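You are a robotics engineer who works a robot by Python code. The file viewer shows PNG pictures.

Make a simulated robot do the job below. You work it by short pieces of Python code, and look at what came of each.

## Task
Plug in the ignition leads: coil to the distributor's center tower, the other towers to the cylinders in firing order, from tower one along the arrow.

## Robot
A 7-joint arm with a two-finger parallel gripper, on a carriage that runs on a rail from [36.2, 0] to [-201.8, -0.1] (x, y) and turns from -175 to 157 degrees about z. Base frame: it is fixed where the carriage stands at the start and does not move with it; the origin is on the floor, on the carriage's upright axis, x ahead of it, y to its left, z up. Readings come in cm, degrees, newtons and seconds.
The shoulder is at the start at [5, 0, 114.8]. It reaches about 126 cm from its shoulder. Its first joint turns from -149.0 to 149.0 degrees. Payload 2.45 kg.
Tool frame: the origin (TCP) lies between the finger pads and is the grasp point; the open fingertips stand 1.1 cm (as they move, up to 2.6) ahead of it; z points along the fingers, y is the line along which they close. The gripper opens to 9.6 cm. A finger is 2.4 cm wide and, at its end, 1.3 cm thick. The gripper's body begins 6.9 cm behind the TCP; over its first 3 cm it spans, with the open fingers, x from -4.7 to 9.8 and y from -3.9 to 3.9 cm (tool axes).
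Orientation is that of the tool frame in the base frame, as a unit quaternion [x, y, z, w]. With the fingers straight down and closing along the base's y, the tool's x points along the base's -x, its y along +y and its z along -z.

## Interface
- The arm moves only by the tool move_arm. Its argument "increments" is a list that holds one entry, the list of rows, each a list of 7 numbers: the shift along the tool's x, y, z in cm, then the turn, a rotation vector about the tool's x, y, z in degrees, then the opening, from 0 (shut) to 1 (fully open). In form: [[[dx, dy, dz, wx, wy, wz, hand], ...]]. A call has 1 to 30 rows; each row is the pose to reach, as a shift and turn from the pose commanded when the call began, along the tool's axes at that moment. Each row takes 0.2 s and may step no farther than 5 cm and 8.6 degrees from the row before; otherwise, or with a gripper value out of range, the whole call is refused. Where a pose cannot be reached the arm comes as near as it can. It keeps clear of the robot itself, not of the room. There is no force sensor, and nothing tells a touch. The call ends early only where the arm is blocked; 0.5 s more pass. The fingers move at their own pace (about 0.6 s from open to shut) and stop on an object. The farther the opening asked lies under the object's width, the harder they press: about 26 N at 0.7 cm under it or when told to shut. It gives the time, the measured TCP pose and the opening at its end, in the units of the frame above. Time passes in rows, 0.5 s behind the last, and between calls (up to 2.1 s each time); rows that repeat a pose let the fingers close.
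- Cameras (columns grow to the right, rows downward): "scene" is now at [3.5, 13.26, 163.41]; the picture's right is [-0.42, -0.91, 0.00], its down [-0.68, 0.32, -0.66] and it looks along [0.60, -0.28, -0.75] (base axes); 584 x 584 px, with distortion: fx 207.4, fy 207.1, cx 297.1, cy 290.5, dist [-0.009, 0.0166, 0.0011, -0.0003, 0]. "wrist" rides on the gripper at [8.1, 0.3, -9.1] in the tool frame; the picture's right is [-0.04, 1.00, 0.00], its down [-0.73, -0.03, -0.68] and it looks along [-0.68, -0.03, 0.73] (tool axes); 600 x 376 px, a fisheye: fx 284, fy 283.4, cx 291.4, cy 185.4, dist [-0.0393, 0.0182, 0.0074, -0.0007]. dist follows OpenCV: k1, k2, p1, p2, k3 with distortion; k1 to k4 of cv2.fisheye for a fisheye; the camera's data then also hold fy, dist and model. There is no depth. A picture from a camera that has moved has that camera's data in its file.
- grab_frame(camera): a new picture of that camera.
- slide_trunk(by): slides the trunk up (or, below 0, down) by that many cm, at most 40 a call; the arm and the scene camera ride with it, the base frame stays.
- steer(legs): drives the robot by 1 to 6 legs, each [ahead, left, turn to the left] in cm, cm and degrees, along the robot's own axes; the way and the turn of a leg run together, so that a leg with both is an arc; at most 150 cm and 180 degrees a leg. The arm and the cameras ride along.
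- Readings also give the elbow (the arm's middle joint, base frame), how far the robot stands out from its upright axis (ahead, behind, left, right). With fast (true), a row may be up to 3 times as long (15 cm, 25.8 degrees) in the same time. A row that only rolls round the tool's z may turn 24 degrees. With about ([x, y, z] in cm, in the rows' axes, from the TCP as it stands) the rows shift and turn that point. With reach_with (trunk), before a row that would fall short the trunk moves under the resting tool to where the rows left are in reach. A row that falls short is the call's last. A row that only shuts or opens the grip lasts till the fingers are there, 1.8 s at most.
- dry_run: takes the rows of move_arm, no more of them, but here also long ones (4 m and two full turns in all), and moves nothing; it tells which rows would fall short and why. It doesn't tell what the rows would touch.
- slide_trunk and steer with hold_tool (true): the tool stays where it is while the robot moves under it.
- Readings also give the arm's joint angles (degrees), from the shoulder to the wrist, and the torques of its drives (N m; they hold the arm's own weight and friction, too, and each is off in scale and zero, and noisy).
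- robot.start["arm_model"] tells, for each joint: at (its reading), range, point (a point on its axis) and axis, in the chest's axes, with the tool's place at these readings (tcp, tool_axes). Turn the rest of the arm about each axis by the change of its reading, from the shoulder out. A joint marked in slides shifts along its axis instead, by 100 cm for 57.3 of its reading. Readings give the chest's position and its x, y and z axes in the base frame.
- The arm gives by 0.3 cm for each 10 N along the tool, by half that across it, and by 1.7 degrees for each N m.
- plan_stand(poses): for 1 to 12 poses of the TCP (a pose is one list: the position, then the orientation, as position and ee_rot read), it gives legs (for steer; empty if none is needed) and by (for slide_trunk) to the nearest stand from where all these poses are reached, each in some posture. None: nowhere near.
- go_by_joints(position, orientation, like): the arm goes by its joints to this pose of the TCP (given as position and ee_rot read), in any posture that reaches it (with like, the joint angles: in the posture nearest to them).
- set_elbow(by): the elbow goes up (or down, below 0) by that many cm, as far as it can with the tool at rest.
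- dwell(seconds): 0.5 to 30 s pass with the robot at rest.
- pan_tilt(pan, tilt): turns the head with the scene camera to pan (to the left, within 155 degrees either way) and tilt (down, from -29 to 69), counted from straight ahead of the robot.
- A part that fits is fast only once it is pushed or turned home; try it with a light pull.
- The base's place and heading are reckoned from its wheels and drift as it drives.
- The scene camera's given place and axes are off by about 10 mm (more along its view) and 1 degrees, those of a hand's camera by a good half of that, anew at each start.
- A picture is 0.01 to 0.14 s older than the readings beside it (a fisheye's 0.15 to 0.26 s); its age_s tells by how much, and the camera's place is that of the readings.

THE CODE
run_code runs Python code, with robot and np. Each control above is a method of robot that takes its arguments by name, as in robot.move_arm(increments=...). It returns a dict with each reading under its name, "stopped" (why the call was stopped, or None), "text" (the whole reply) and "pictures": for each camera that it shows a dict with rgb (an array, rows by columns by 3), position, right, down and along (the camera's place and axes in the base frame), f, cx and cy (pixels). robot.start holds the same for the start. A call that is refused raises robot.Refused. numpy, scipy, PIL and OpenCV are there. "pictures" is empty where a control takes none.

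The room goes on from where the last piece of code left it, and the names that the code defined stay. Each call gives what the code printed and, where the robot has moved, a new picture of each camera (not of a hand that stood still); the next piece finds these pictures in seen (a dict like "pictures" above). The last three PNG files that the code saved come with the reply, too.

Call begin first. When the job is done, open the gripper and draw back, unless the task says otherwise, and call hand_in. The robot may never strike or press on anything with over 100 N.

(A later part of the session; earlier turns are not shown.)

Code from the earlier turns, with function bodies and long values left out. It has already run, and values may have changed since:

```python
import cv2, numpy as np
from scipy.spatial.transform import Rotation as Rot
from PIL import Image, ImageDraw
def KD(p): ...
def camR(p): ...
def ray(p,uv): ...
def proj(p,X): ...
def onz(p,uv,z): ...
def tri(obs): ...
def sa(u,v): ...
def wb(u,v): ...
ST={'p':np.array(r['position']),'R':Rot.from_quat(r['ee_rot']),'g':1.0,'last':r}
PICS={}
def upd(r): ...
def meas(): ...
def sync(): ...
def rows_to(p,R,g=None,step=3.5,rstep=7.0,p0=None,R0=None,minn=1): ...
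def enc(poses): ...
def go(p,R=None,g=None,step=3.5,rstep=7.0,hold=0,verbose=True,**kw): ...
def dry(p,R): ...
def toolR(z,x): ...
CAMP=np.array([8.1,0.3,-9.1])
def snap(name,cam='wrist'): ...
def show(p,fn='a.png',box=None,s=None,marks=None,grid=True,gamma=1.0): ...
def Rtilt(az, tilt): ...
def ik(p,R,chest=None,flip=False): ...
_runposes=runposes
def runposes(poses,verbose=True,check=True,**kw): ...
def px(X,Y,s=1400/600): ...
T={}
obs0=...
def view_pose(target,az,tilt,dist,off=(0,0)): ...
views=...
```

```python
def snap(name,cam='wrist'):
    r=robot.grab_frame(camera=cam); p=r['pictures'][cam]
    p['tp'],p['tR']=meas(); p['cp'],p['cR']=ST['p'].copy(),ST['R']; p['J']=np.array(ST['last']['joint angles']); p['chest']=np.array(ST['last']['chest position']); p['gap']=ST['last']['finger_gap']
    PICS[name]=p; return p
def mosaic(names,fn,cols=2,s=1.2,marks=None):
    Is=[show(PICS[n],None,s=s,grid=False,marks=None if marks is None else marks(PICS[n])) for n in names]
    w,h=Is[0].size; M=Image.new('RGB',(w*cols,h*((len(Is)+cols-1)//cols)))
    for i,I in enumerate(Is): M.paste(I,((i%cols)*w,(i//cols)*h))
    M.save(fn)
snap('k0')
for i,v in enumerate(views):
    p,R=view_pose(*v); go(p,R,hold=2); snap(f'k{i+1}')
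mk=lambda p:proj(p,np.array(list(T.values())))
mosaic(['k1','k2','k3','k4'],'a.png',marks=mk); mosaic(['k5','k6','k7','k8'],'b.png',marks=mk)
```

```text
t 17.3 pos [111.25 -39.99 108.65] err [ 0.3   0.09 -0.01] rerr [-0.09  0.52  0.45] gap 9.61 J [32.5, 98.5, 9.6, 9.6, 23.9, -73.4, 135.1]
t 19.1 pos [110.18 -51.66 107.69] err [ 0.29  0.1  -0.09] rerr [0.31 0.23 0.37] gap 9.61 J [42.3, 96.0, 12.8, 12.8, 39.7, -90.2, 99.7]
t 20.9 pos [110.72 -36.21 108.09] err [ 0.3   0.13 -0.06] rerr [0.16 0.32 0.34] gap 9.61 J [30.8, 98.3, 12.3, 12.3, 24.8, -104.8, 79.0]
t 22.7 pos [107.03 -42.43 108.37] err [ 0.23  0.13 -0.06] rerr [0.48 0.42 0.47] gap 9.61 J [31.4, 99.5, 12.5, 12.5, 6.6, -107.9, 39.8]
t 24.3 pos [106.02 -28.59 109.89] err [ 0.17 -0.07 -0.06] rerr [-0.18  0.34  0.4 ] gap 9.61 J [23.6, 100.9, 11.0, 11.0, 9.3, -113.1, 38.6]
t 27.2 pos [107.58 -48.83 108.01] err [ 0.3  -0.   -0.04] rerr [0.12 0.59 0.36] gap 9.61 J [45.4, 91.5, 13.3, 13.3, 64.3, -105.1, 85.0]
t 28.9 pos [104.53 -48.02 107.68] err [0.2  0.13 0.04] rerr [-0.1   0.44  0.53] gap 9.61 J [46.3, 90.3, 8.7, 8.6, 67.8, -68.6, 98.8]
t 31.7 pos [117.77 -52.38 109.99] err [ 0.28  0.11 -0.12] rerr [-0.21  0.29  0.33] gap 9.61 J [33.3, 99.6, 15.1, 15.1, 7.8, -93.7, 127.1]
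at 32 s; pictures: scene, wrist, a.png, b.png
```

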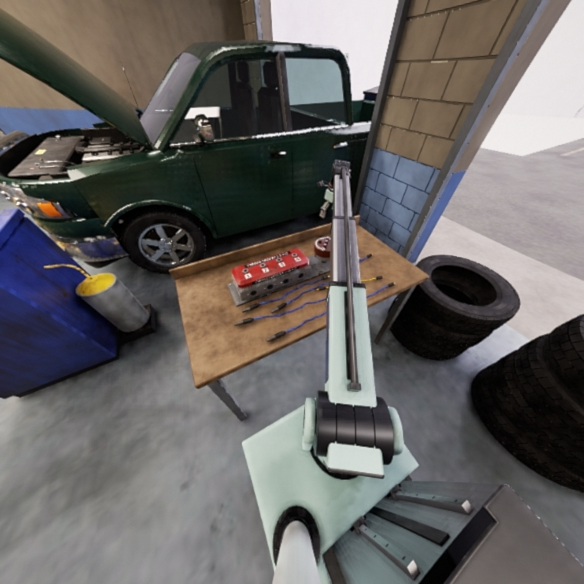

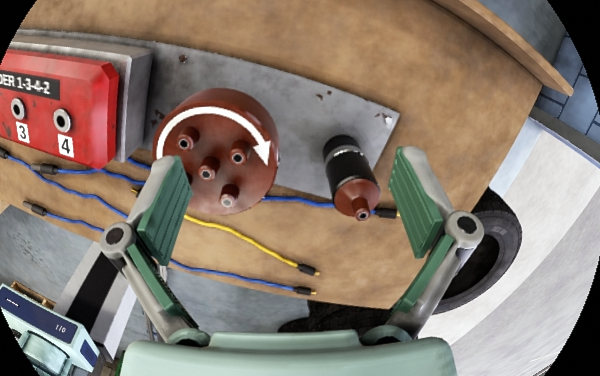

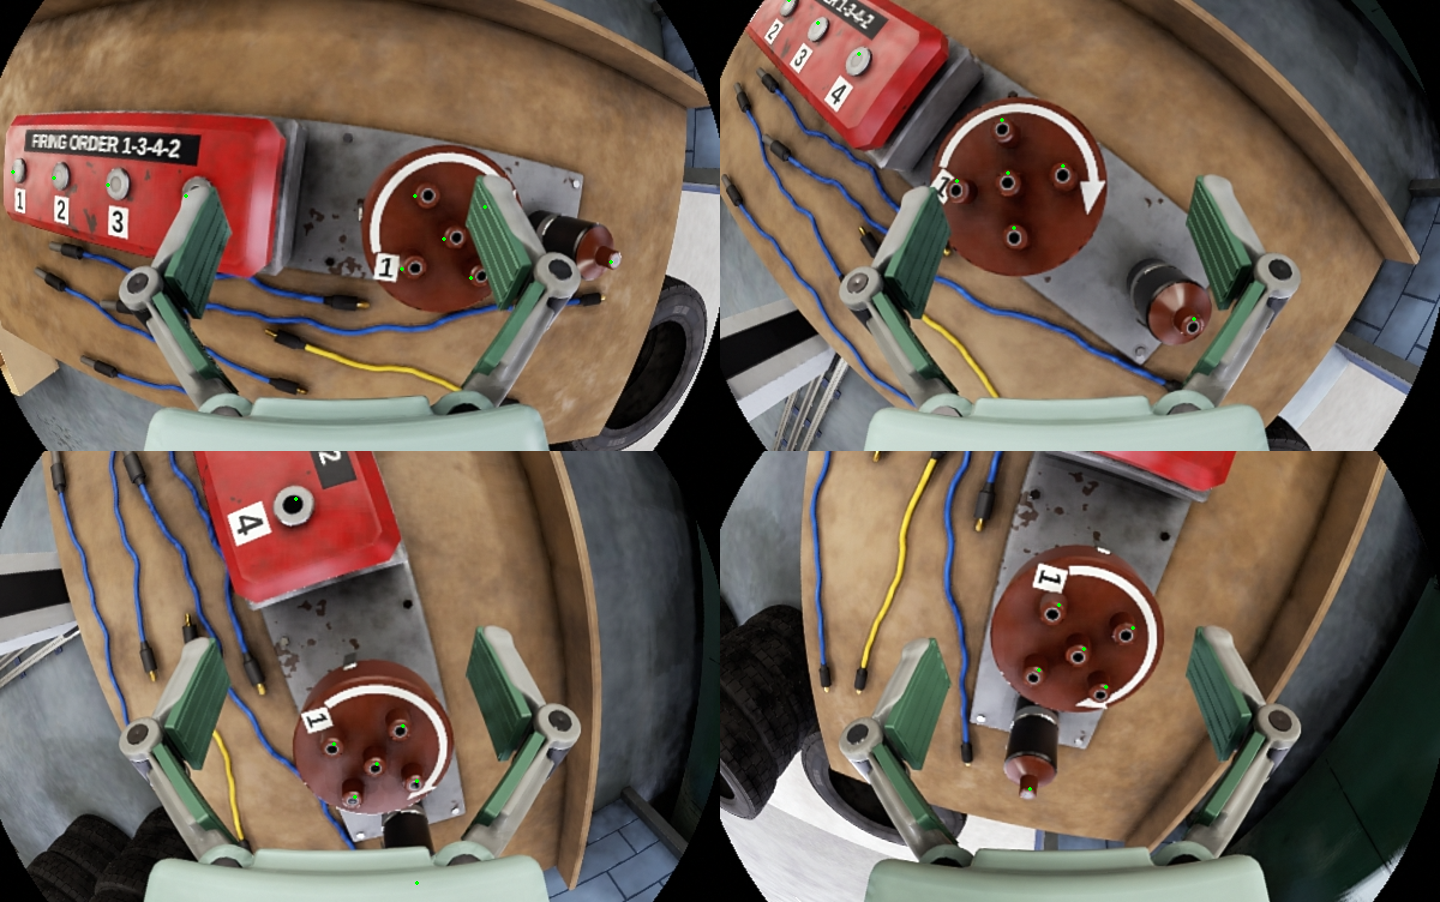

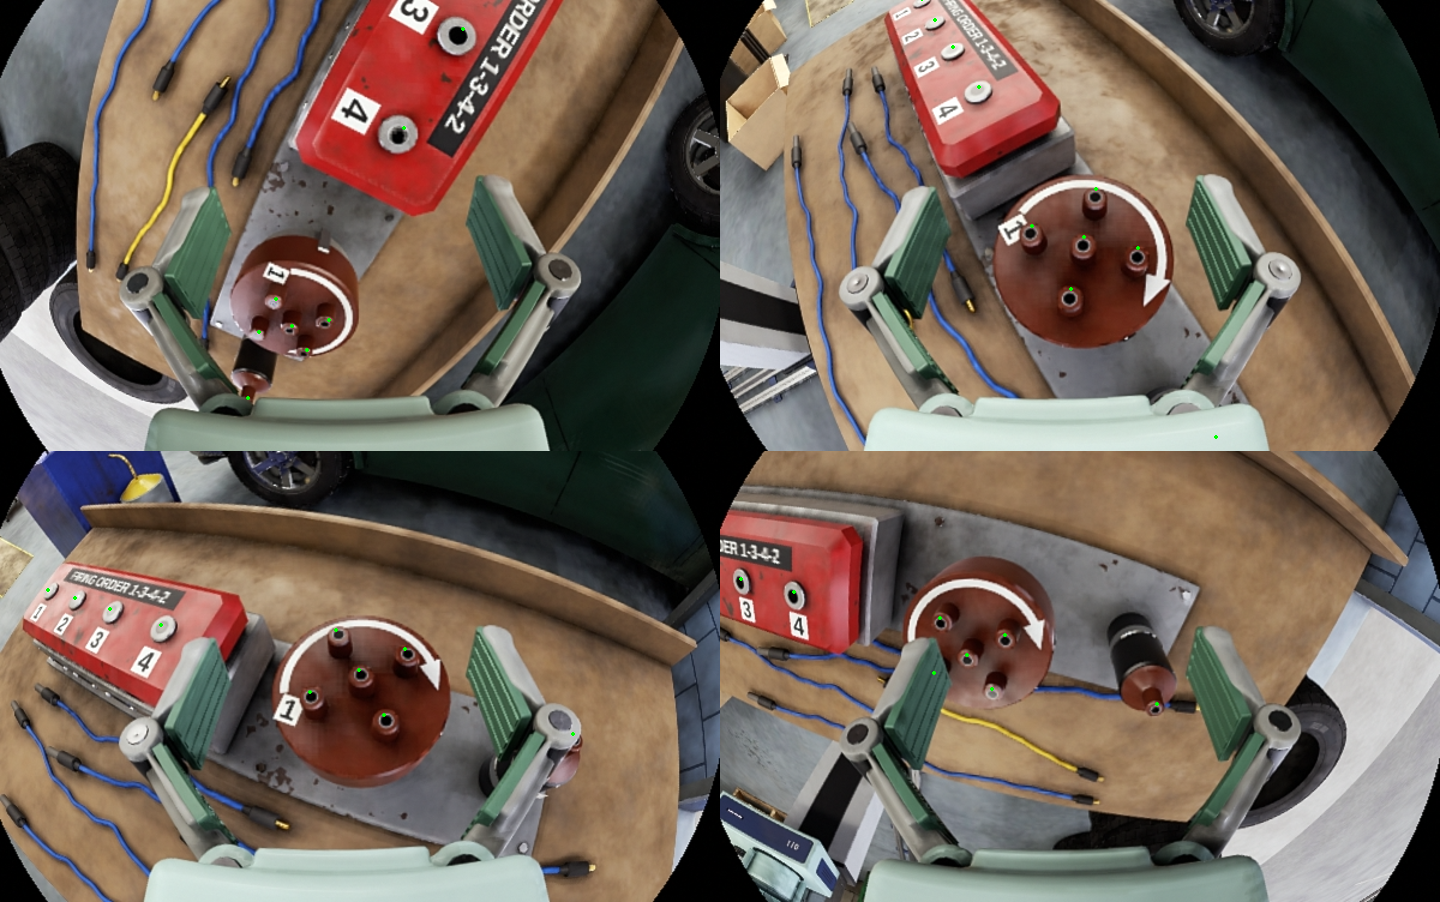

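```python
from scipy import ndimage as ndi
from scipy.optimize import least_squares
def hole(p,uv,rad,win=14):
    im=p['rgb'].astype(float); g=im.max(2)
    x,y=int(round(uv[0])),int(round(uv[1]))
    w=int(win+rad*2)
    if x<8 or y<8 or x>591 or y>367: return None
    x0,y0=max(0,x-w),max(0,y-w); sub=g[y0:y+w+1,x0:x+w+1]; mn=im.min(2)[y0:y+w+1,x0:x+w+1]
    up=4; S=cv2.resize(sub,None,fx=up,fy=up,interpolation=cv2.INTER_CUBIC); Mn=cv2.resize(mn,None,fx=up,fy=up,interpolation=cv2.INTER_CUBIC)
    lab,n=ndi.label(S<55); best=None
    for i in range(1,n+1):
        m=lab==i; a=m.sum()/up**2
        if a<0.15*np.pi*rad**2 or a>1.8*np.pi*rad**2: continue
        ring=ndi.binary_dilation(m,iterations=7)&~ndi.binary_dilation(m,iterations=4)
        if np.percentile(Mn[ring],20)<45: continue
        cy,cx=ndi.center_of_mass(m); c=np.array([x0+(cx+.5)/up-.5,y0+(cy+.5)/up-.5])
        d=np.linalg.norm(c-uv)
        if d<win and (best is None or d<best[0]): best=(d,c,a)
    return best
OBS=[]
for n,p in PICS.items():
    s=n+': '
    for k,X in T.items():
        d=np.linalg.norm(X-p['position']); rad=(0.68 if k[0]=='C' and k!='CO' else 0.33)*284/d
        h=hole(p,proj(p,X),rad)
        if h: OBS.append((n,k,h[1])); s+=f"{k} {np.round(h[1]-proj(p,X),1)} r={np.sqrt(h[2]/np.pi)*d/284:.2f}; "
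    print(s)
```

```text
d0: T1 [-0.4 -0.2] r=0.32; T3 [ 0.3 -0.3] r=0.32; T4 [ 0.1 -0.3] r=0.31; T2 [ 0.  -0.1] r=0.32; TC [-0.2 -0.4] r=0.31; C3 [ 6.6 -1.2] r=0.36; CO [0.1 0.2] r=0.30; 
d1: T1 [0.2 0.7] r=0.28; T3 [0.2 0.9] r=0.29; T4 [0.3 0.6] r=0.27; T2 [-0.3  0.8] r=0.23; TC [0.3 0.4] r=0.28; C4 [0.3 1. ] r=0.66; C3 [-0.5  1. ] r=0.63; 
d2: T3 [-1.6  0. ] r=0.20; C4 [ 0.3 -0.3] r=0.63; C3 [ 0.1 -0.6] r=0.67; C2 [ 0.  -0.7] r=0.68; C1 [ 0.1 -0.5] r=0.65; 
d3: 
k0: T1 [2.6 0.1] r=0.26; T3 [2.2 0.4] r=0.26; T4 [2.1 0.2] r=0.25; T2 [ 2.3 -0.9] r=0.15; TC [ 2.4 -0.1] r=0.25; C4 [4.5 0.4] r=0.65; C3 [ 3.7 -0. ] r=0.66; C2 [ 2.3 -0.4] r=0.65; 
k1: T1 [10.8 -0.9] r=0.32; T3 [11.4 -0.1] r=0.32; T2 [ 9.2 -1.4] r=0.31; TC [10.1 -0.8] r=0.31; C1 [ 9.8 -3.2] r=0.31; 
k2: T1 [-0.6  7.9] r=0.33; T3 [-0.2  8.1] r=0.33; T4 [-0.3  8.2] r=0.34; T2 [0.2 8.4] r=0.33; TC [-0.3  7.9] r=0.34; CO [-1.1  7.2] r=0.31; 
k3: T1 [-1.7  4.4] r=0.29; T3 [-2.   4.5] r=0.30; T4 [-0.7  3.4] r=0.18; TC [-1.5  4. ] r=0.28; C4 [-2.7  4.4] r=0.68; 
k4: T1 [-5.7  7.8] r=0.32; T3 [-5.8  6.7] r=0.31; T4 [-4.4  6.6] r=0.27; T2 [-4.4  7.3] r=0.28; TC [-4.8  7.2] r=0.30; 
k5: T3 [-3.2  3.8] r=0.24; T4 [-2.6  3.6] r=0.23; TC [-2.2  4.1] r=0.20; C4 [-4.5  7.7] r=0.51; C3 [-3.9  5.8] r=0.68; 
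k6: T1 [-1.5  6.6] r=0.32; T3 [-0.7  7.1] r=0.31; T4 [-0.9  7.5] r=0.34; T2 [-1.4  8. ] r=0.34; TC [-1.1  7. ] r=0.33; C3 [3.4 8.2] r=0.31; C2 [2.7 5.8] r=0.29; 
k7: T1 [1.2 4. ] r=0.32; T3 [2.  4.1] r=0.27; T4 [2.1 4.1] r=0.31; T2 [1.7 5. ] r=0.33; TC [1.7 3.9] r=0.31; C2 [4.9 4.9] r=0.34; 
k8: T3 [0.7 4.5] r=0.30; T4 [0.3 5. ] r=0.30; TC [0.2 4.4] r=0.26; C4 [-0.6  3.9] r=0.57; C3 [-0.7  2.9] r=0.54; CO [-1.3  4.9] r=0.25;
at 32 s; pictures: none, as the robot has not moved
```

```python
OBS=[o for o in OBS if (o[0],o[1]) not in [('d0','C3'),('d2','T3'),('k0','T2'),('k1','C1'),('k3','T4'),('k6','C3'),('k6','C2'),('k7','C2'),('k5','C4')]]
def Hm(p,R):
    H=np.eye(4);H[:3,:3]=R.as_matrix() if hasattr(R,'as_matrix') else R;H[:3,3]=p;return H
def dH(v): return Hm(v[:3],Rot.from_rotvec(np.radians(v[3:])))
def logH(H): return np.r_[H[:3,3],np.degrees(Rot.from_matrix(H[:3,:3]).as_rotvec())]
def setcam(p,H):
    q=dict(p); q['position']=H[:3,3]; q['right'],q['down'],q['along']=H[:3,0],H[:3,1],H[:3,2]; return q
names=[n for n in PICS if n!='d3']
Ms=[np.linalg.inv(Hm(PICS[n]['tp'],PICS[n]['tR']))@Hm(PICS[n]['position'],Rot.from_matrix(camR(PICS[n]))) for n in PICS]
M0=Hm(np.mean([m[:3,3] for m in Ms],0),Rot.from_matrix([m[:3,:3] for m in Ms]).mean())
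print(M0); print(np.array([logH(m@np.linalg.inv(M0)) for m in Ms]))
keys=list(T)
def fit(src,sp=0.08,sr=0.15):
    def base(n,x):
        p=PICS[n]
        if src=='cam': return Hm(p['position'],Rot.from_matrix(camR(p)))@np.linalg.inv(M0)
        if src=='tcp': return Hm(p['tp'],p['tR'])
        c=Hm([105,-40,110],np.eye(3)); g=x[-12:-6] if n[0]=='d' else x[-6:]
        return c@dH(g)@np.linalg.inv(c)@Hm(p['cp'],p['cR'])
    def res(x):
        M=M0@dH(x[:6]); P=x[6:36].reshape(-1,3); out=[]; cams={}
        for i,n in enumerate(names):
            d=x[36+6*i:42+6*i]; H=base(n,x)@dH(d); cams[n]=setcam(PICS[n],H@M)
            out+=[d[:3]/sp,d[3:]/sr]
            if src=='cmd':
                e=logH(np.linalg.inv(Hm(PICS[n]['tp'],PICS[n]['tR']))@H); out+=[e[:3]/0.07,e[3:]/0.15]
        out+=[x[:3]/0.6,x[3:6]/0.6,x[-12:]/2]
        for n,k,uv in OBS: out.append((proj(cams[n],P[keys.index(k)])-uv)/0.25)
        return np.concatenate(out)
    x0=np.r_[np.zeros(6),np.array([T[k] for k in keys]).ravel(),np.zeros(6*len(names)+12)]
    s=least_squares(res,x0,loss='soft_l1',max_nfev=30)
    print(src,'cost',s.cost,'mount',s.x[:6],'pix rms',np.std(s.fun[-2*len(OBS):])*.25)
    print(s.x[36:-12].reshape(-1,6)); print(s.x[6:36].reshape(-1,3)); print(s.x[-12:])
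    return s
s1=fit('cam');s2=fit('tcp');s3=fit('cmd')
```

```text
[[-0.04 -0.73 -0.68  7.98]
 [ 1.   -0.03 -0.03  0.37]
 [ 0.   -0.68  0.73 -8.91]
 [ 0.    0.    0.    1.  ]]
[[ 0.21 -0.01 -0.03 -0.    0.01 -0.14]
 [ 0.05 -0.02 -0.08  0.08 -0.09 -0.01]
 [ 0.01 -0.06  0.16  0.04 -0.1   0.13]
 [ 0.08  0.15  0.03  0.08 -0.02  0.02]
 [-0.04  0.18 -0.01 -0.1  -0.03 -0.14]
 [-0.17  0.07  0.03  0.12 -0.01  0.05]
 [-0.13 -0.09 -0.12 -0.03 -0.06 -0.01]
 [ 0.07 -0.14  0.04  0.08  0.08  0.09]
 [ 0.01 -0.04  0.02 -0.01 -0.05  0.1 ]
 [-0.02 -0.05  0.15 -0.09  0.01 -0.04]
 [-0.08 -0.12 -0.18 -0.06  0.11  0.02]
 [-0.07  0.1  -0.08 -0.09  0.1   0.02]
 [ 0.07  0.02  0.05 -0.02  0.07 -0.08]]
cam cost 32.710713877269924 mount [ 0.26 -0.26  0.11 -0.14  0.1   0.5 ] pix rms 0.08144595867107897
[[-0.15  0.03 -0.06  0.02 -0.1  -0.07]
 [ 0.02  0.06  0.05 -0.09  0.02 -0.06]
 [ 0.06  0.04 -0.04 -0.07  0.03 -0.11]
 [-0.   -0.31  0.02  0.02  0.01  0.1 ]
 [-0.05 -0.79 -0.25  0.01 -0.08  0.05]
 [ 0.11  0.01  0.07 -0.05  0.06  0.08]
 [-0.18  0.02 -0.05 -0.03 -0.09  0.01]
 [ 0.    0.02  0.08 -0.08  0.08  0.45]
 [ 0.03 -0.07 -0.02  0.05 -0.01  0.02]
 [-0.    0.03  0.03  0.06 -0.   -0.05]
 [-0.01 -0.02  0.02  0.17 -0.01 -0.06]
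 [ 0.05  0.05  0.02  0.02  0.04 -0.05]]
[[106.76 -44.55  97.88]
 [111.88 -44.56  97.82]
 [111.87 -49.68  97.83]
 [106.75 -49.66  97.85]
 [109.31 -47.11  97.84]
 [109.3  -27.02  95.28]
 [109.3  -17.97  95.28]
 [109.28  -8.94  95.38]
 [109.74   1.42  92.19]
 [109.28 -63.22  97.84]]
[ 0.  0. -0.  0.  0.  0.  0.  0.  0.  0. -0. -0.]
tcp cost 27.432395480518927 mount [ 0.17 -0.17  0.02  0.09  0.13  0.48] pix rms 0.07804048918969131
[[-0.    0.01 -0.04  0.06 -0.01 -0.12]
 [ 0.05  0.06 -0.02 -0.04  0.01 -0.07]
 [ 0.08  0.01  0.02 -0.02  0.06 -0.02]
 [-0.03 -0.05 -0.02  0.   -0.03 -0.01]
 [-0.18 -0.73 -0.24  0.02 -0.1   0.06]
 [ 0.04 -0.05  0.01 -0.04  0.02  0.13]
 [-0.08 -0.04 -0.03 -0.02 -0.07  0.09]
 [ 0.01  0.09  0.05 -0.16  0.05  0.53]
 [-0.02  0.    0.03 -0.    0.01 -0.01]
 [-0.01 -0.03 -0.01  0.06 -0.02 -0.01]
 [ 0.    0.07  0.06  0.08  0.01 -0.1 ]
 [ 0.06  0.06  0.05  0.02  0.06 -0.07]]
[[106.79 -44.47  98.04]
 [111.89 -44.48  98.  ]
 [111.89 -49.58  98.  ]
 [106.78 -49.57  98.02]
 [109.34 -47.02  98.01]
 [109.33 -26.98  95.47]
 [109.33 -17.94  95.45]
 [109.31  -8.89  95.53]
 [109.97   2.07  90.96]
 [109.3  -63.06  98.  ]]
[-0. -0.  0.  0.  0. -0. -0. -0. -0. -0. -0. -0.]
cmd cost 58.7701688538757 mount [ 0.15 -0.21 -0.02 -0.04  0.16  0.5 ] pix rms 0.12465020118271783
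[[-0.07  0.02  0.04  0.05 -0.15 -0.01]
 [ 0.05  0.04 -0.05 -0.07  0.05 -0.08]
 [ 0.01 -0.07  0.01 -0.03  0.06 -0.01]
 [-0.01 -0.05 -0.02  0.21  0.02  0.06]
 [-0.12 -0.65 -0.23 -0.03 -0.2   0.01]
 [ 0.04 -0.05  0.02 -0.01  0.21  0.13]
 [-0.02  0.05 -0.01 -0.07 -0.    0.05]
 [ 0.06  0.07  0.06 -0.15  0.34  0.07]
 [-0.17 -0.06  0.02  0.08 -0.2  -0.  ]
 [-0.01  0.03 -0.06  0.06 -0.06  0.08]
 [ 0.05  0.01  0.01  0.1  -0.03 -0.22]
 [ 0.02  0.11  0.02 -0.25  0.04 -0.06]]
[[106.78 -44.47  98.08]
 [111.88 -44.48  98.03]
 [111.87 -49.58  98.05]
 [106.77 -49.57  98.06]
 [109.33 -47.03  98.06]
 [109.31 -26.99  95.51]
 [109.3  -17.95  95.49]
 [109.29  -8.91  95.53]
 [107.22  -5.92 110.1 ]
 [109.29 -63.06  98.05]]
[-0.06 -0.    0.12 -0.01 -0.12 -0.23  0.22  0.07 -0.03  0.09  0.4   0.39]
at 32 s; pictures: none, as the robot has not moved
```

```python
MNT=M0@dH(np.array([0.17,-0.2,0.0,0.0,0.15,0.5]))
P=s3.x[6:36].reshape(-1,3)
for i,k in enumerate(keys): T[k]=P[i].copy()
T['C1']=T['C2']+(T['C2']-T['C4'])/2
for k in T: T[k][2]=95.5 if k in('C1','C2','C3','C4') else 98.03
c=Hm([105,-40,110],np.eye(3)); G=c@dH(s3.x[-6:])@np.linalg.inv(c)
H=G@Hm(ST['p'],ST['R']); ST['p']=H[:3,3].copy(); ST['R']=Rot.from_matrix(H[:3,:3])
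def fuse(p,wc=0.45):
    Ht=Hm(p['tp'],p['tR']); Hc=Hm(p['rawpos'],Rot.from_matrix(p['rawR']))@np.linalg.inv(M0); Hk=Hm(p['cp'],p['cR'])
    a=logH(np.linalg.inv(Ht)@Hc); b=logH(np.linalg.inv(Ht)@Hk)
    if np.linalg.norm(b[:3])>0.3 or np.linalg.norm(b[3:])>0.7: wc=0
    return Ht@dH((1-wc)*0.3*a+wc*b)
def snap(name,dw=0.6,wc=0.45):
    if dw: upd(robot.dwell(seconds=dw))
    r=robot.grab_frame(camera='wrist'); p=r['pictures']['wrist']
    p['tp'],p['tR']=meas(); p['cp'],p['cR']=ST['p'].copy(),ST['R']; p['J']=np.array(ST['last']['joint angles']); p['gap']=ST['last']['finger_gap']; p['tq']=np.array(ST['last']['joint torques'])
    p['rawpos'],p['rawR']=p['position'],camR(p)
    p['H']=fuse(p,wc); p=setcam(p,p['H']@MNT)
    PICS[name]=p; return p
go([105,-55,112],Rtilt(15,30))
go([92,-62,100],Rtilt(10,35)); show(snap('e0'),'a.png')
go([90,-45,100],Rtilt(10,35)); show(snap('e1'),'b.png')
go([91,-26,100],Rtilt(10,32)); show(snap('e2'),'c.png')
```

```text
t 33.1 pos [104.93 -55.03 112.01] err [-0.07 -0.03  0.01] rerr [-0.12  0.28 -0.03] gap 9.61 J [43.1, 100.7, 11.4, 11.4, 25.1, -84.4, 123.0]
t 34.8 pos [ 91.91 -62.04 100.11] err [-0.09 -0.04  0.11] rerr [ 0.02 -0.41 -0.02] gap 9.61 J [53.9, 92.1, 9.6, 9.5, 32.3, -77.1, 112.7]
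t 37.0 pos [ 89.88 -45.14  99.97] err [-0.12 -0.14 -0.03] rerr [-0.09 -0.42 -0.05] gap 9.61 J [46.5, 92.5, 5.5, 5.4, 30.1, -73.5, 119.5]
t 39.4 pos [ 90.91 -26.01 100.02] err [-0.09 -0.01  0.02] rerr [-0.08 -0.07 -0.11] gap 9.61 J [30.9, 93.7, 2.5, 2.4, 21.7, -69.7, 135.8]
at 40 s; pictures: scene, wrist, a.png, b.png, c.png
```

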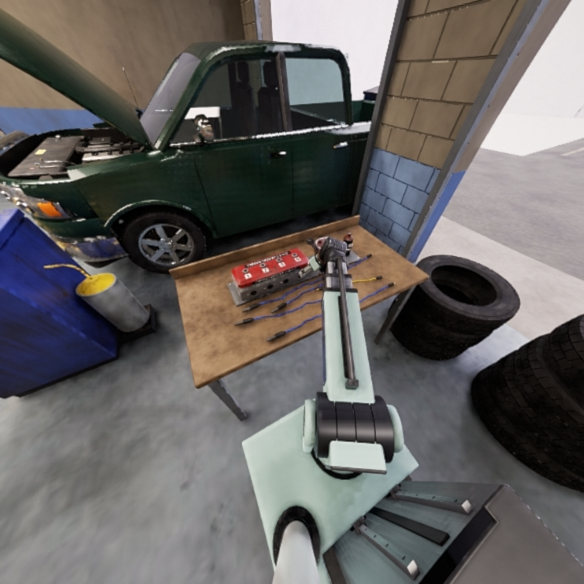

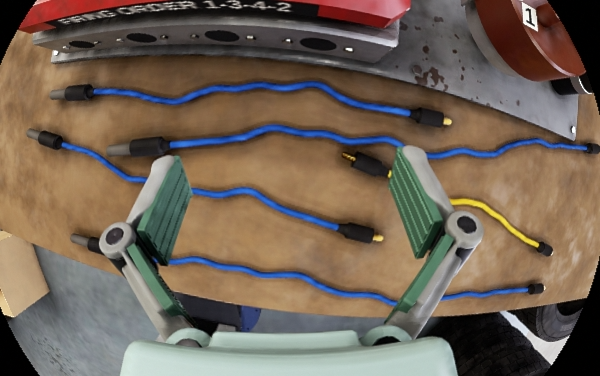

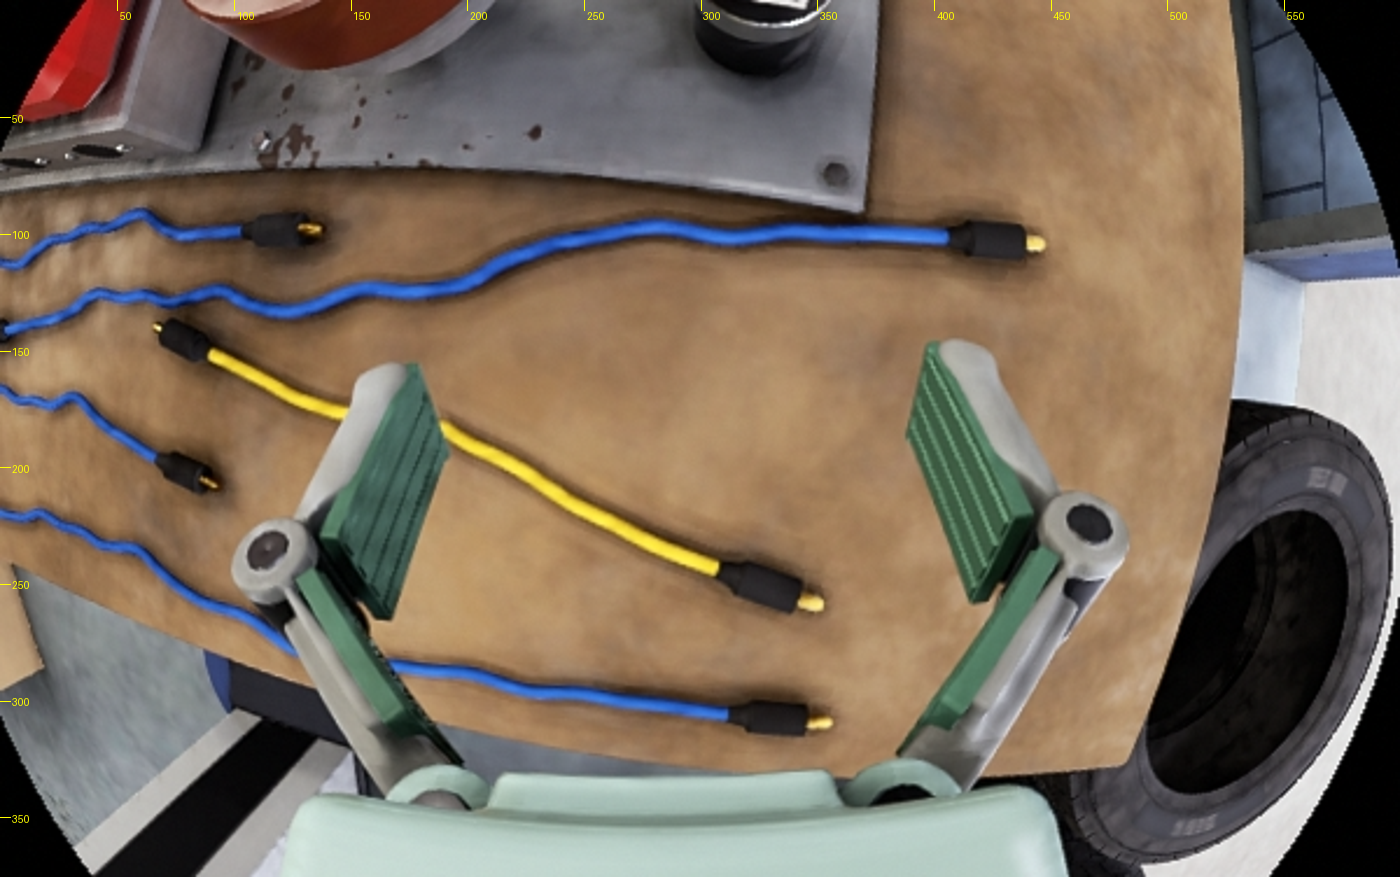

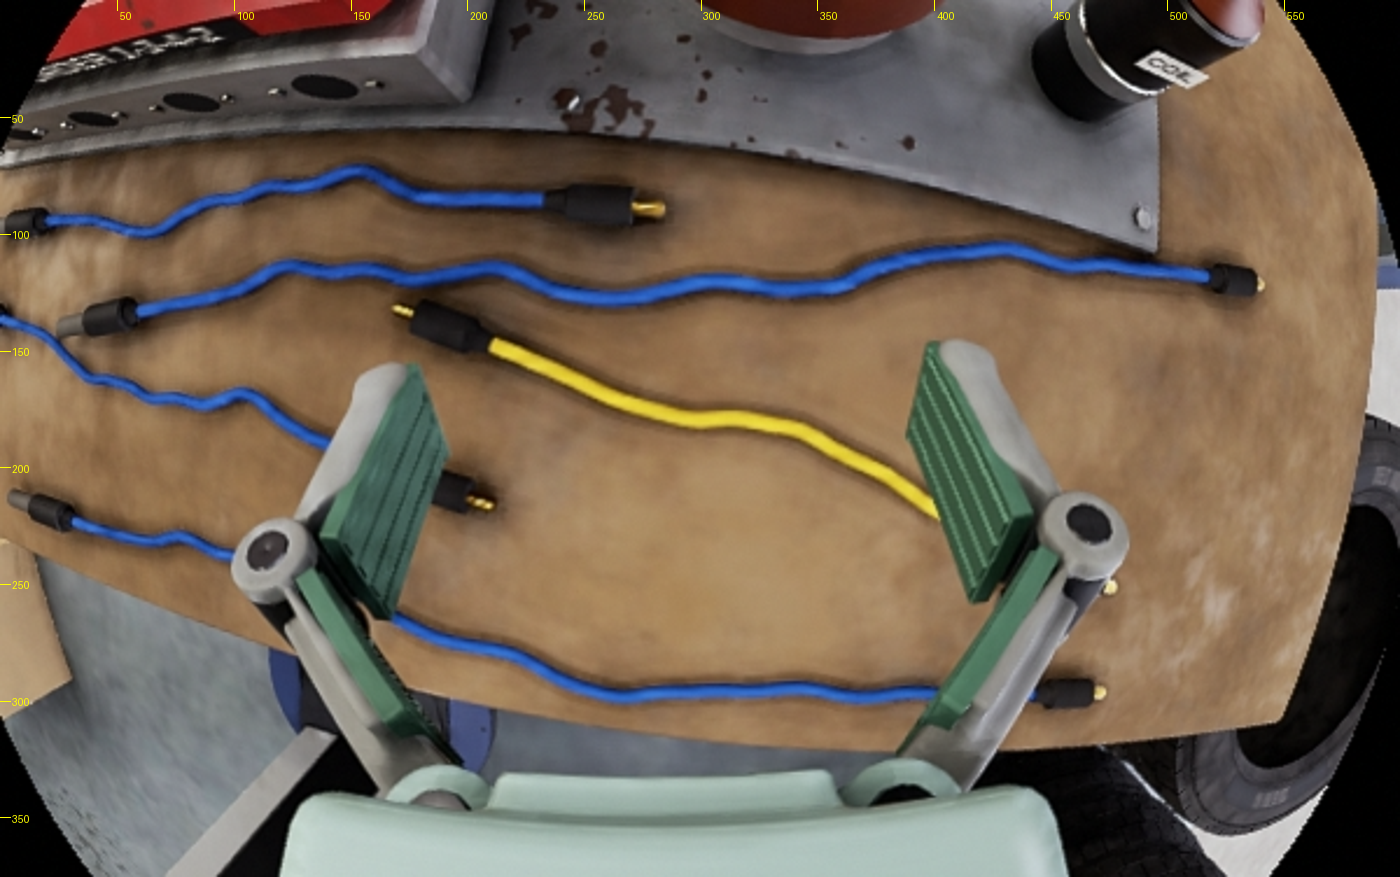

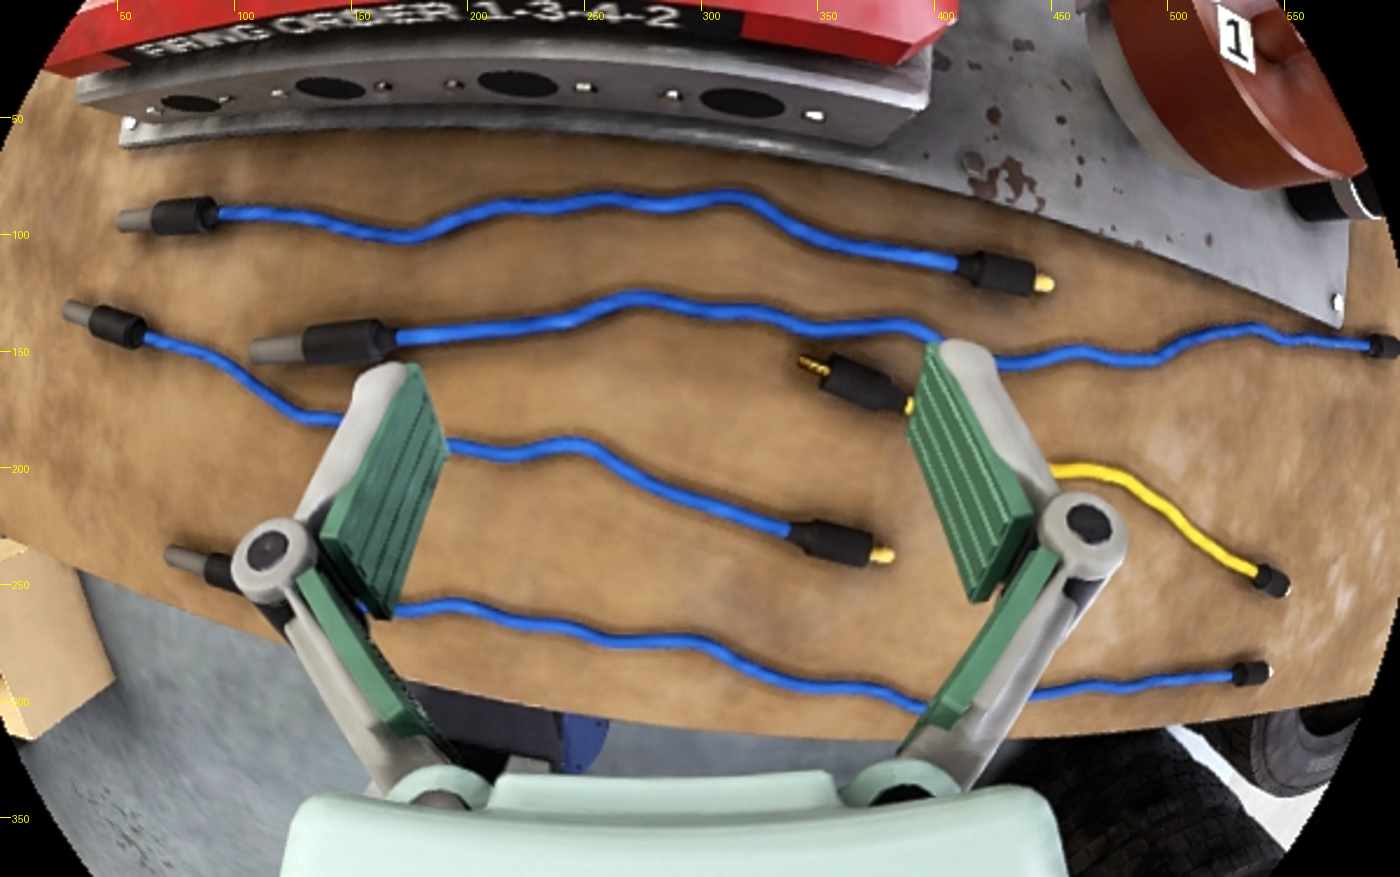

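```python
for n in ['d0','d1','d2','d3']+[f'k{i}' for i in range(9)]:
    p=PICS[n]
    if 'H' not in p:
        p['H']=Hm(p['tp'],p['tR']); PICS[n]=setcam(p,p['H']@MNT)
def ortho(p,z,xr,yr,res=0.05):
    xs=np.arange(xr[1],xr[0],-res); ys=np.arange(yr[1],yr[0],-res)
    Y,X=np.meshgrid(ys,xs); uv=proj(p,np.c_[X.ravel(),Y.ravel(),np.full(X.size,z)]).reshape(*X.shape,2).astype(np.float32)
    return cv2.remap(p['rgb'],uv[...,0],uv[...,1],cv2.INTER_CUBIC)
def showo(p,z,xr,yr,fn='a.png',res=None,gamma=0.8,marks=None):
    if res is None: res=max((yr[1]-yr[0])/1400,(xr[1]-xr[0])/1000)
    im=ortho(p,z,xr,yr,res); im=(255*(im/255.)**gamma).astype(np.uint8); I=Image.fromarray(im); d=ImageDraw.Draw(I)
    st=1 if yr[1]-yr[0]<20 else (2 if yr[1]-yr[0]<45 else 5)
    for x in np.arange(np.ceil(xr[0]/st)*st,xr[1],st):
        v=(xr[1]-x)/res; d.text((2,v-5),f'{x:.0f}',fill=(255,255,0))
        for y in np.arange(np.ceil(yr[0]/st)*st,yr[1],st):
            u=(yr[1]-y)/res; d.ellipse([u-1,v-1,u+1,v+1],fill=(255,255,255))
    for y in np.arange(np.ceil(yr[0]/st)*st,yr[1],st):
        d.text(((yr[1]-y)/res-8,2),f'{y:.0f}',fill=(255,255,0))
    if marks is not None:
        for m in marks:
            u=(yr[1]-m[1])/res;v=(xr[1]-m[0])/res; d.ellipse([u-2,v-2,u+2,v+2],fill=(0,255,0))
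    if fn: I.save(fn)
    return I
def hp(im):
    g=im.astype(np.float32).mean(2); return cv2.GaussianBlur(g,(0,0),2)-cv2.GaussianBlur(g,(0,0),15)
for (a,b,xr,yr) in [('e0','e1',(89,93),(-66,-55)),('e1','e2',(79,84),(-50,-40)),('e1','d0',(89,93),(-62,-50))]:
    zs=np.arange(80,84,.1); sc=[np.corrcoef(hp(ortho(PICS[a],z,xr,yr,.1)).ravel(),hp(ortho(PICS[b],z,xr,yr,.1)).ravel())[0,1] for z in zs]
    print(a,b,zs[np.argmax(sc)],max(sc))
for nm,o in [('Dtip',[('e0',322,230),('e1',665,210),('e2',1054,284)]),('Dneck',[('e0',243,231),('e1',545,200),('e2',958,264)]),('Yneck',[('e0',209,354),('e1',491,346)]),('Ytip',[('e0',153,326),('e1',392,309),('e2',799,360)])]:
    print(nm,tri([(PICS[n],px(x,y)) for n,x,y in o]))
showo(PICS['d1'],82.5,(70,104),(-82,14),'a.png')
showo(PICS['e1'],82.6,(88,102),(-46,-28),'b.png')
showo(PICS['d3'],82.7,(84,100),(-16,8),'c.png')
```

```text
e0 e1 80.0 -0.14915038717998458
e1 e2 80.0 0.13361953748662078
e1 d0 80.0 -0.026918234003146423
Dtip (array([ 97.46, -43.25,  83.06]), [array([ 0.2, -0.3]), array([-0.3, -0.2]), array([0. , 0.5])])
Dneck (array([ 97.32, -37.85,  83.14]), [array([ 0.1, -0.1]), array([-0.3,  0.2]), array([ 0.2, -0.1])])
Yneck (array([ 90.55, -36.37,  83.3 ]), [array([0. , 0.3]), array([ 0. , -0.3])])
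Ytip (array([ 91.76, -31.05,  83.1 ]), [array([-0. ,  0.3]), array([ 0. , -0.1]), array([ 0. , -0.2])])
at 40 s; pictures: a.png, b.png, c.png
```

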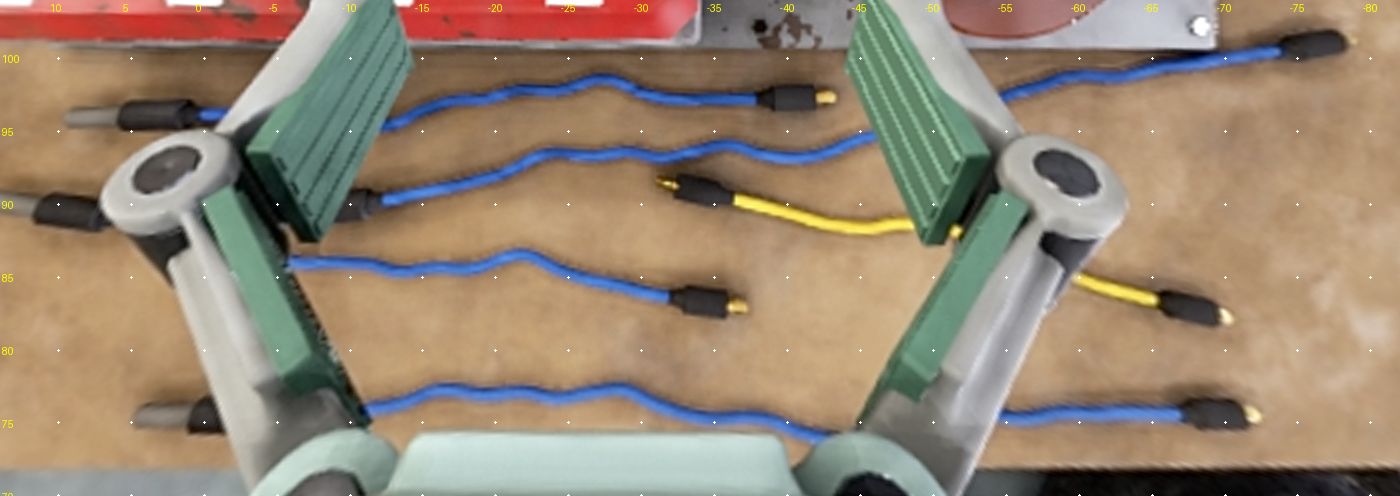

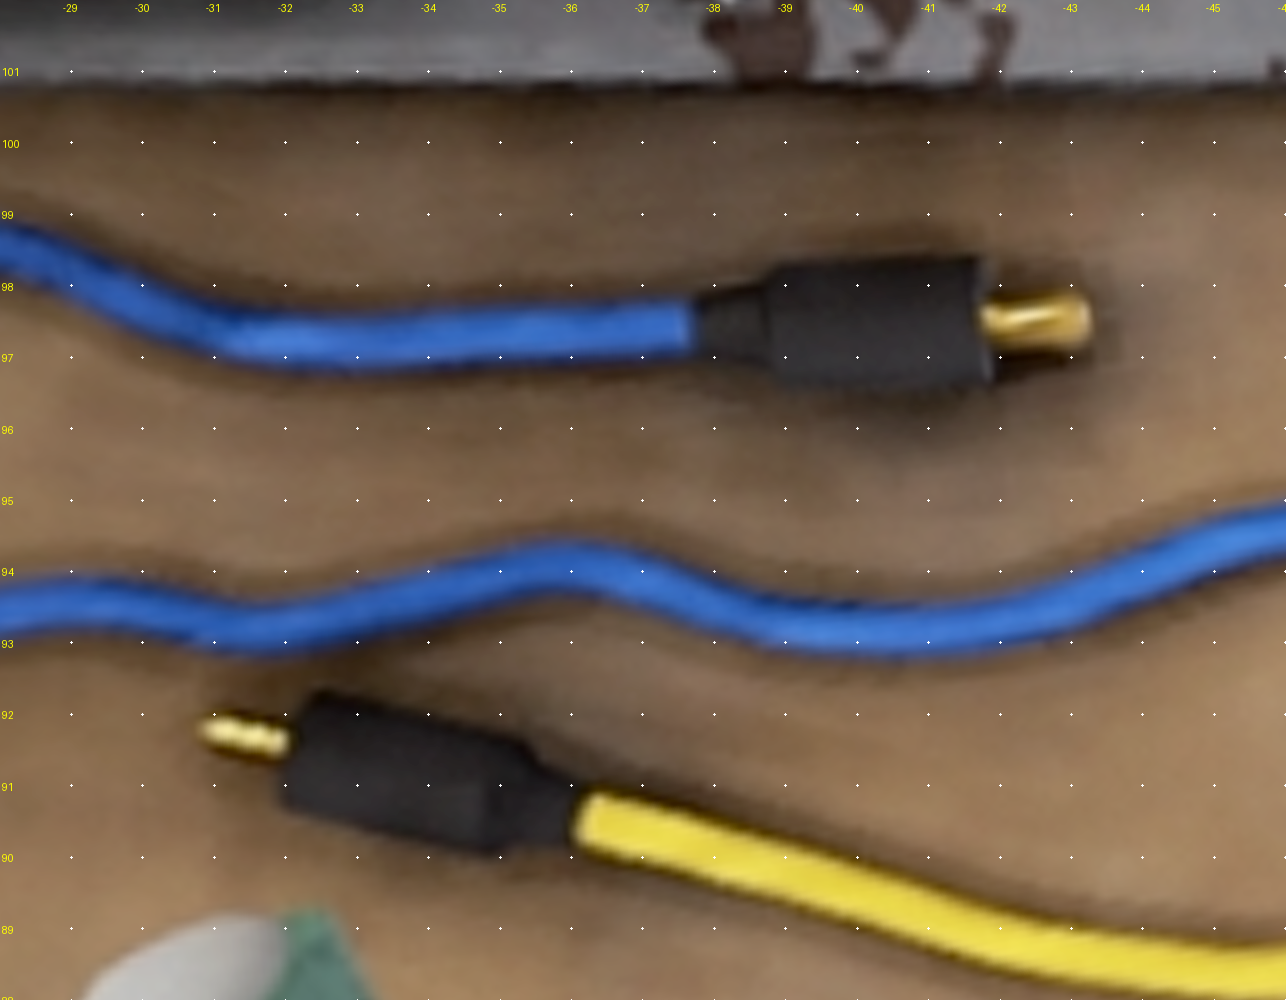

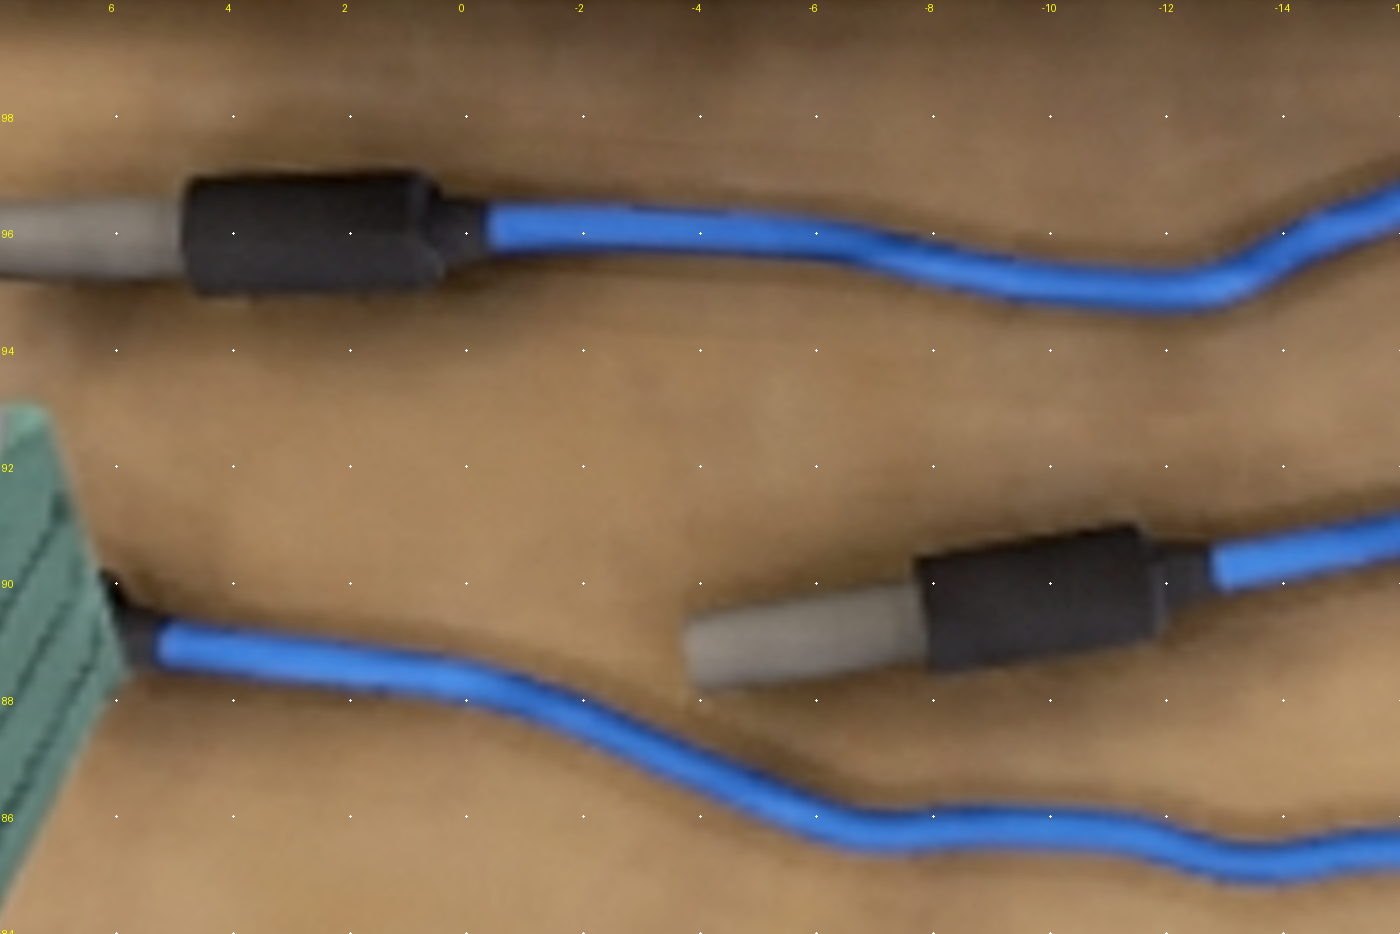

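```python
def tcam(p): return setcam(p,MNT)
def ony(p,uv,y=0):
    q=tcam(p); d=ray(q,uv); o=q['position']; return o+d*(y-o[1])/d[1]
p=PICS['e2']
for uv in [(419,364),(450,447),(390,620),(333,545)]: print('L',ony(p,px(*uv),-4.8))
for uv in [(926,343),(906,436),(972,602),(1020,517)]: print('R',ony(p,px(*uv),4.8))
go(ST['p'],g=0.35,hold=4); show(snap('g35'),'a.png',box=(150,80,450,376)); print(PICS['g35']['gap'])
go(ST['p'],g=0.17,hold=4); show(snap('g17'),'b.png',box=(150,80,450,376)); print(PICS['g17']['gap'])
```

```text
L [ 1.14 -4.8   1.06]
L [-1.15 -4.8   1.12]
L [-0.9  -4.8  -3.44]
L [ 1.35 -4.8  -3.56]
R [1.4 4.8 0.7]
R [-0.88  4.8   0.64]
R [-0.45  4.8  -3.68]
R [ 1.77  4.8  -3.78]
t 41.7 pos [ 90.9  -25.97 100.02] err [-0.1   0.03  0.02] rerr [-0.   -0.07  0.03] gap 3.36 J [30.9, 93.7, 2.5, 2.4, 21.8, -69.8, 135.8]
3.36
t 43.9 pos [ 90.9  -25.97 100.01] err [-0.1   0.03  0.01] rerr [-0.   -0.07  0.03] gap 1.67 J [30.9, 93.7, 2.5, 2.4, 21.8, -69.8, 135.8]
1.67
at 45 s; pictures: scene, wrist, a.png, b.png
```

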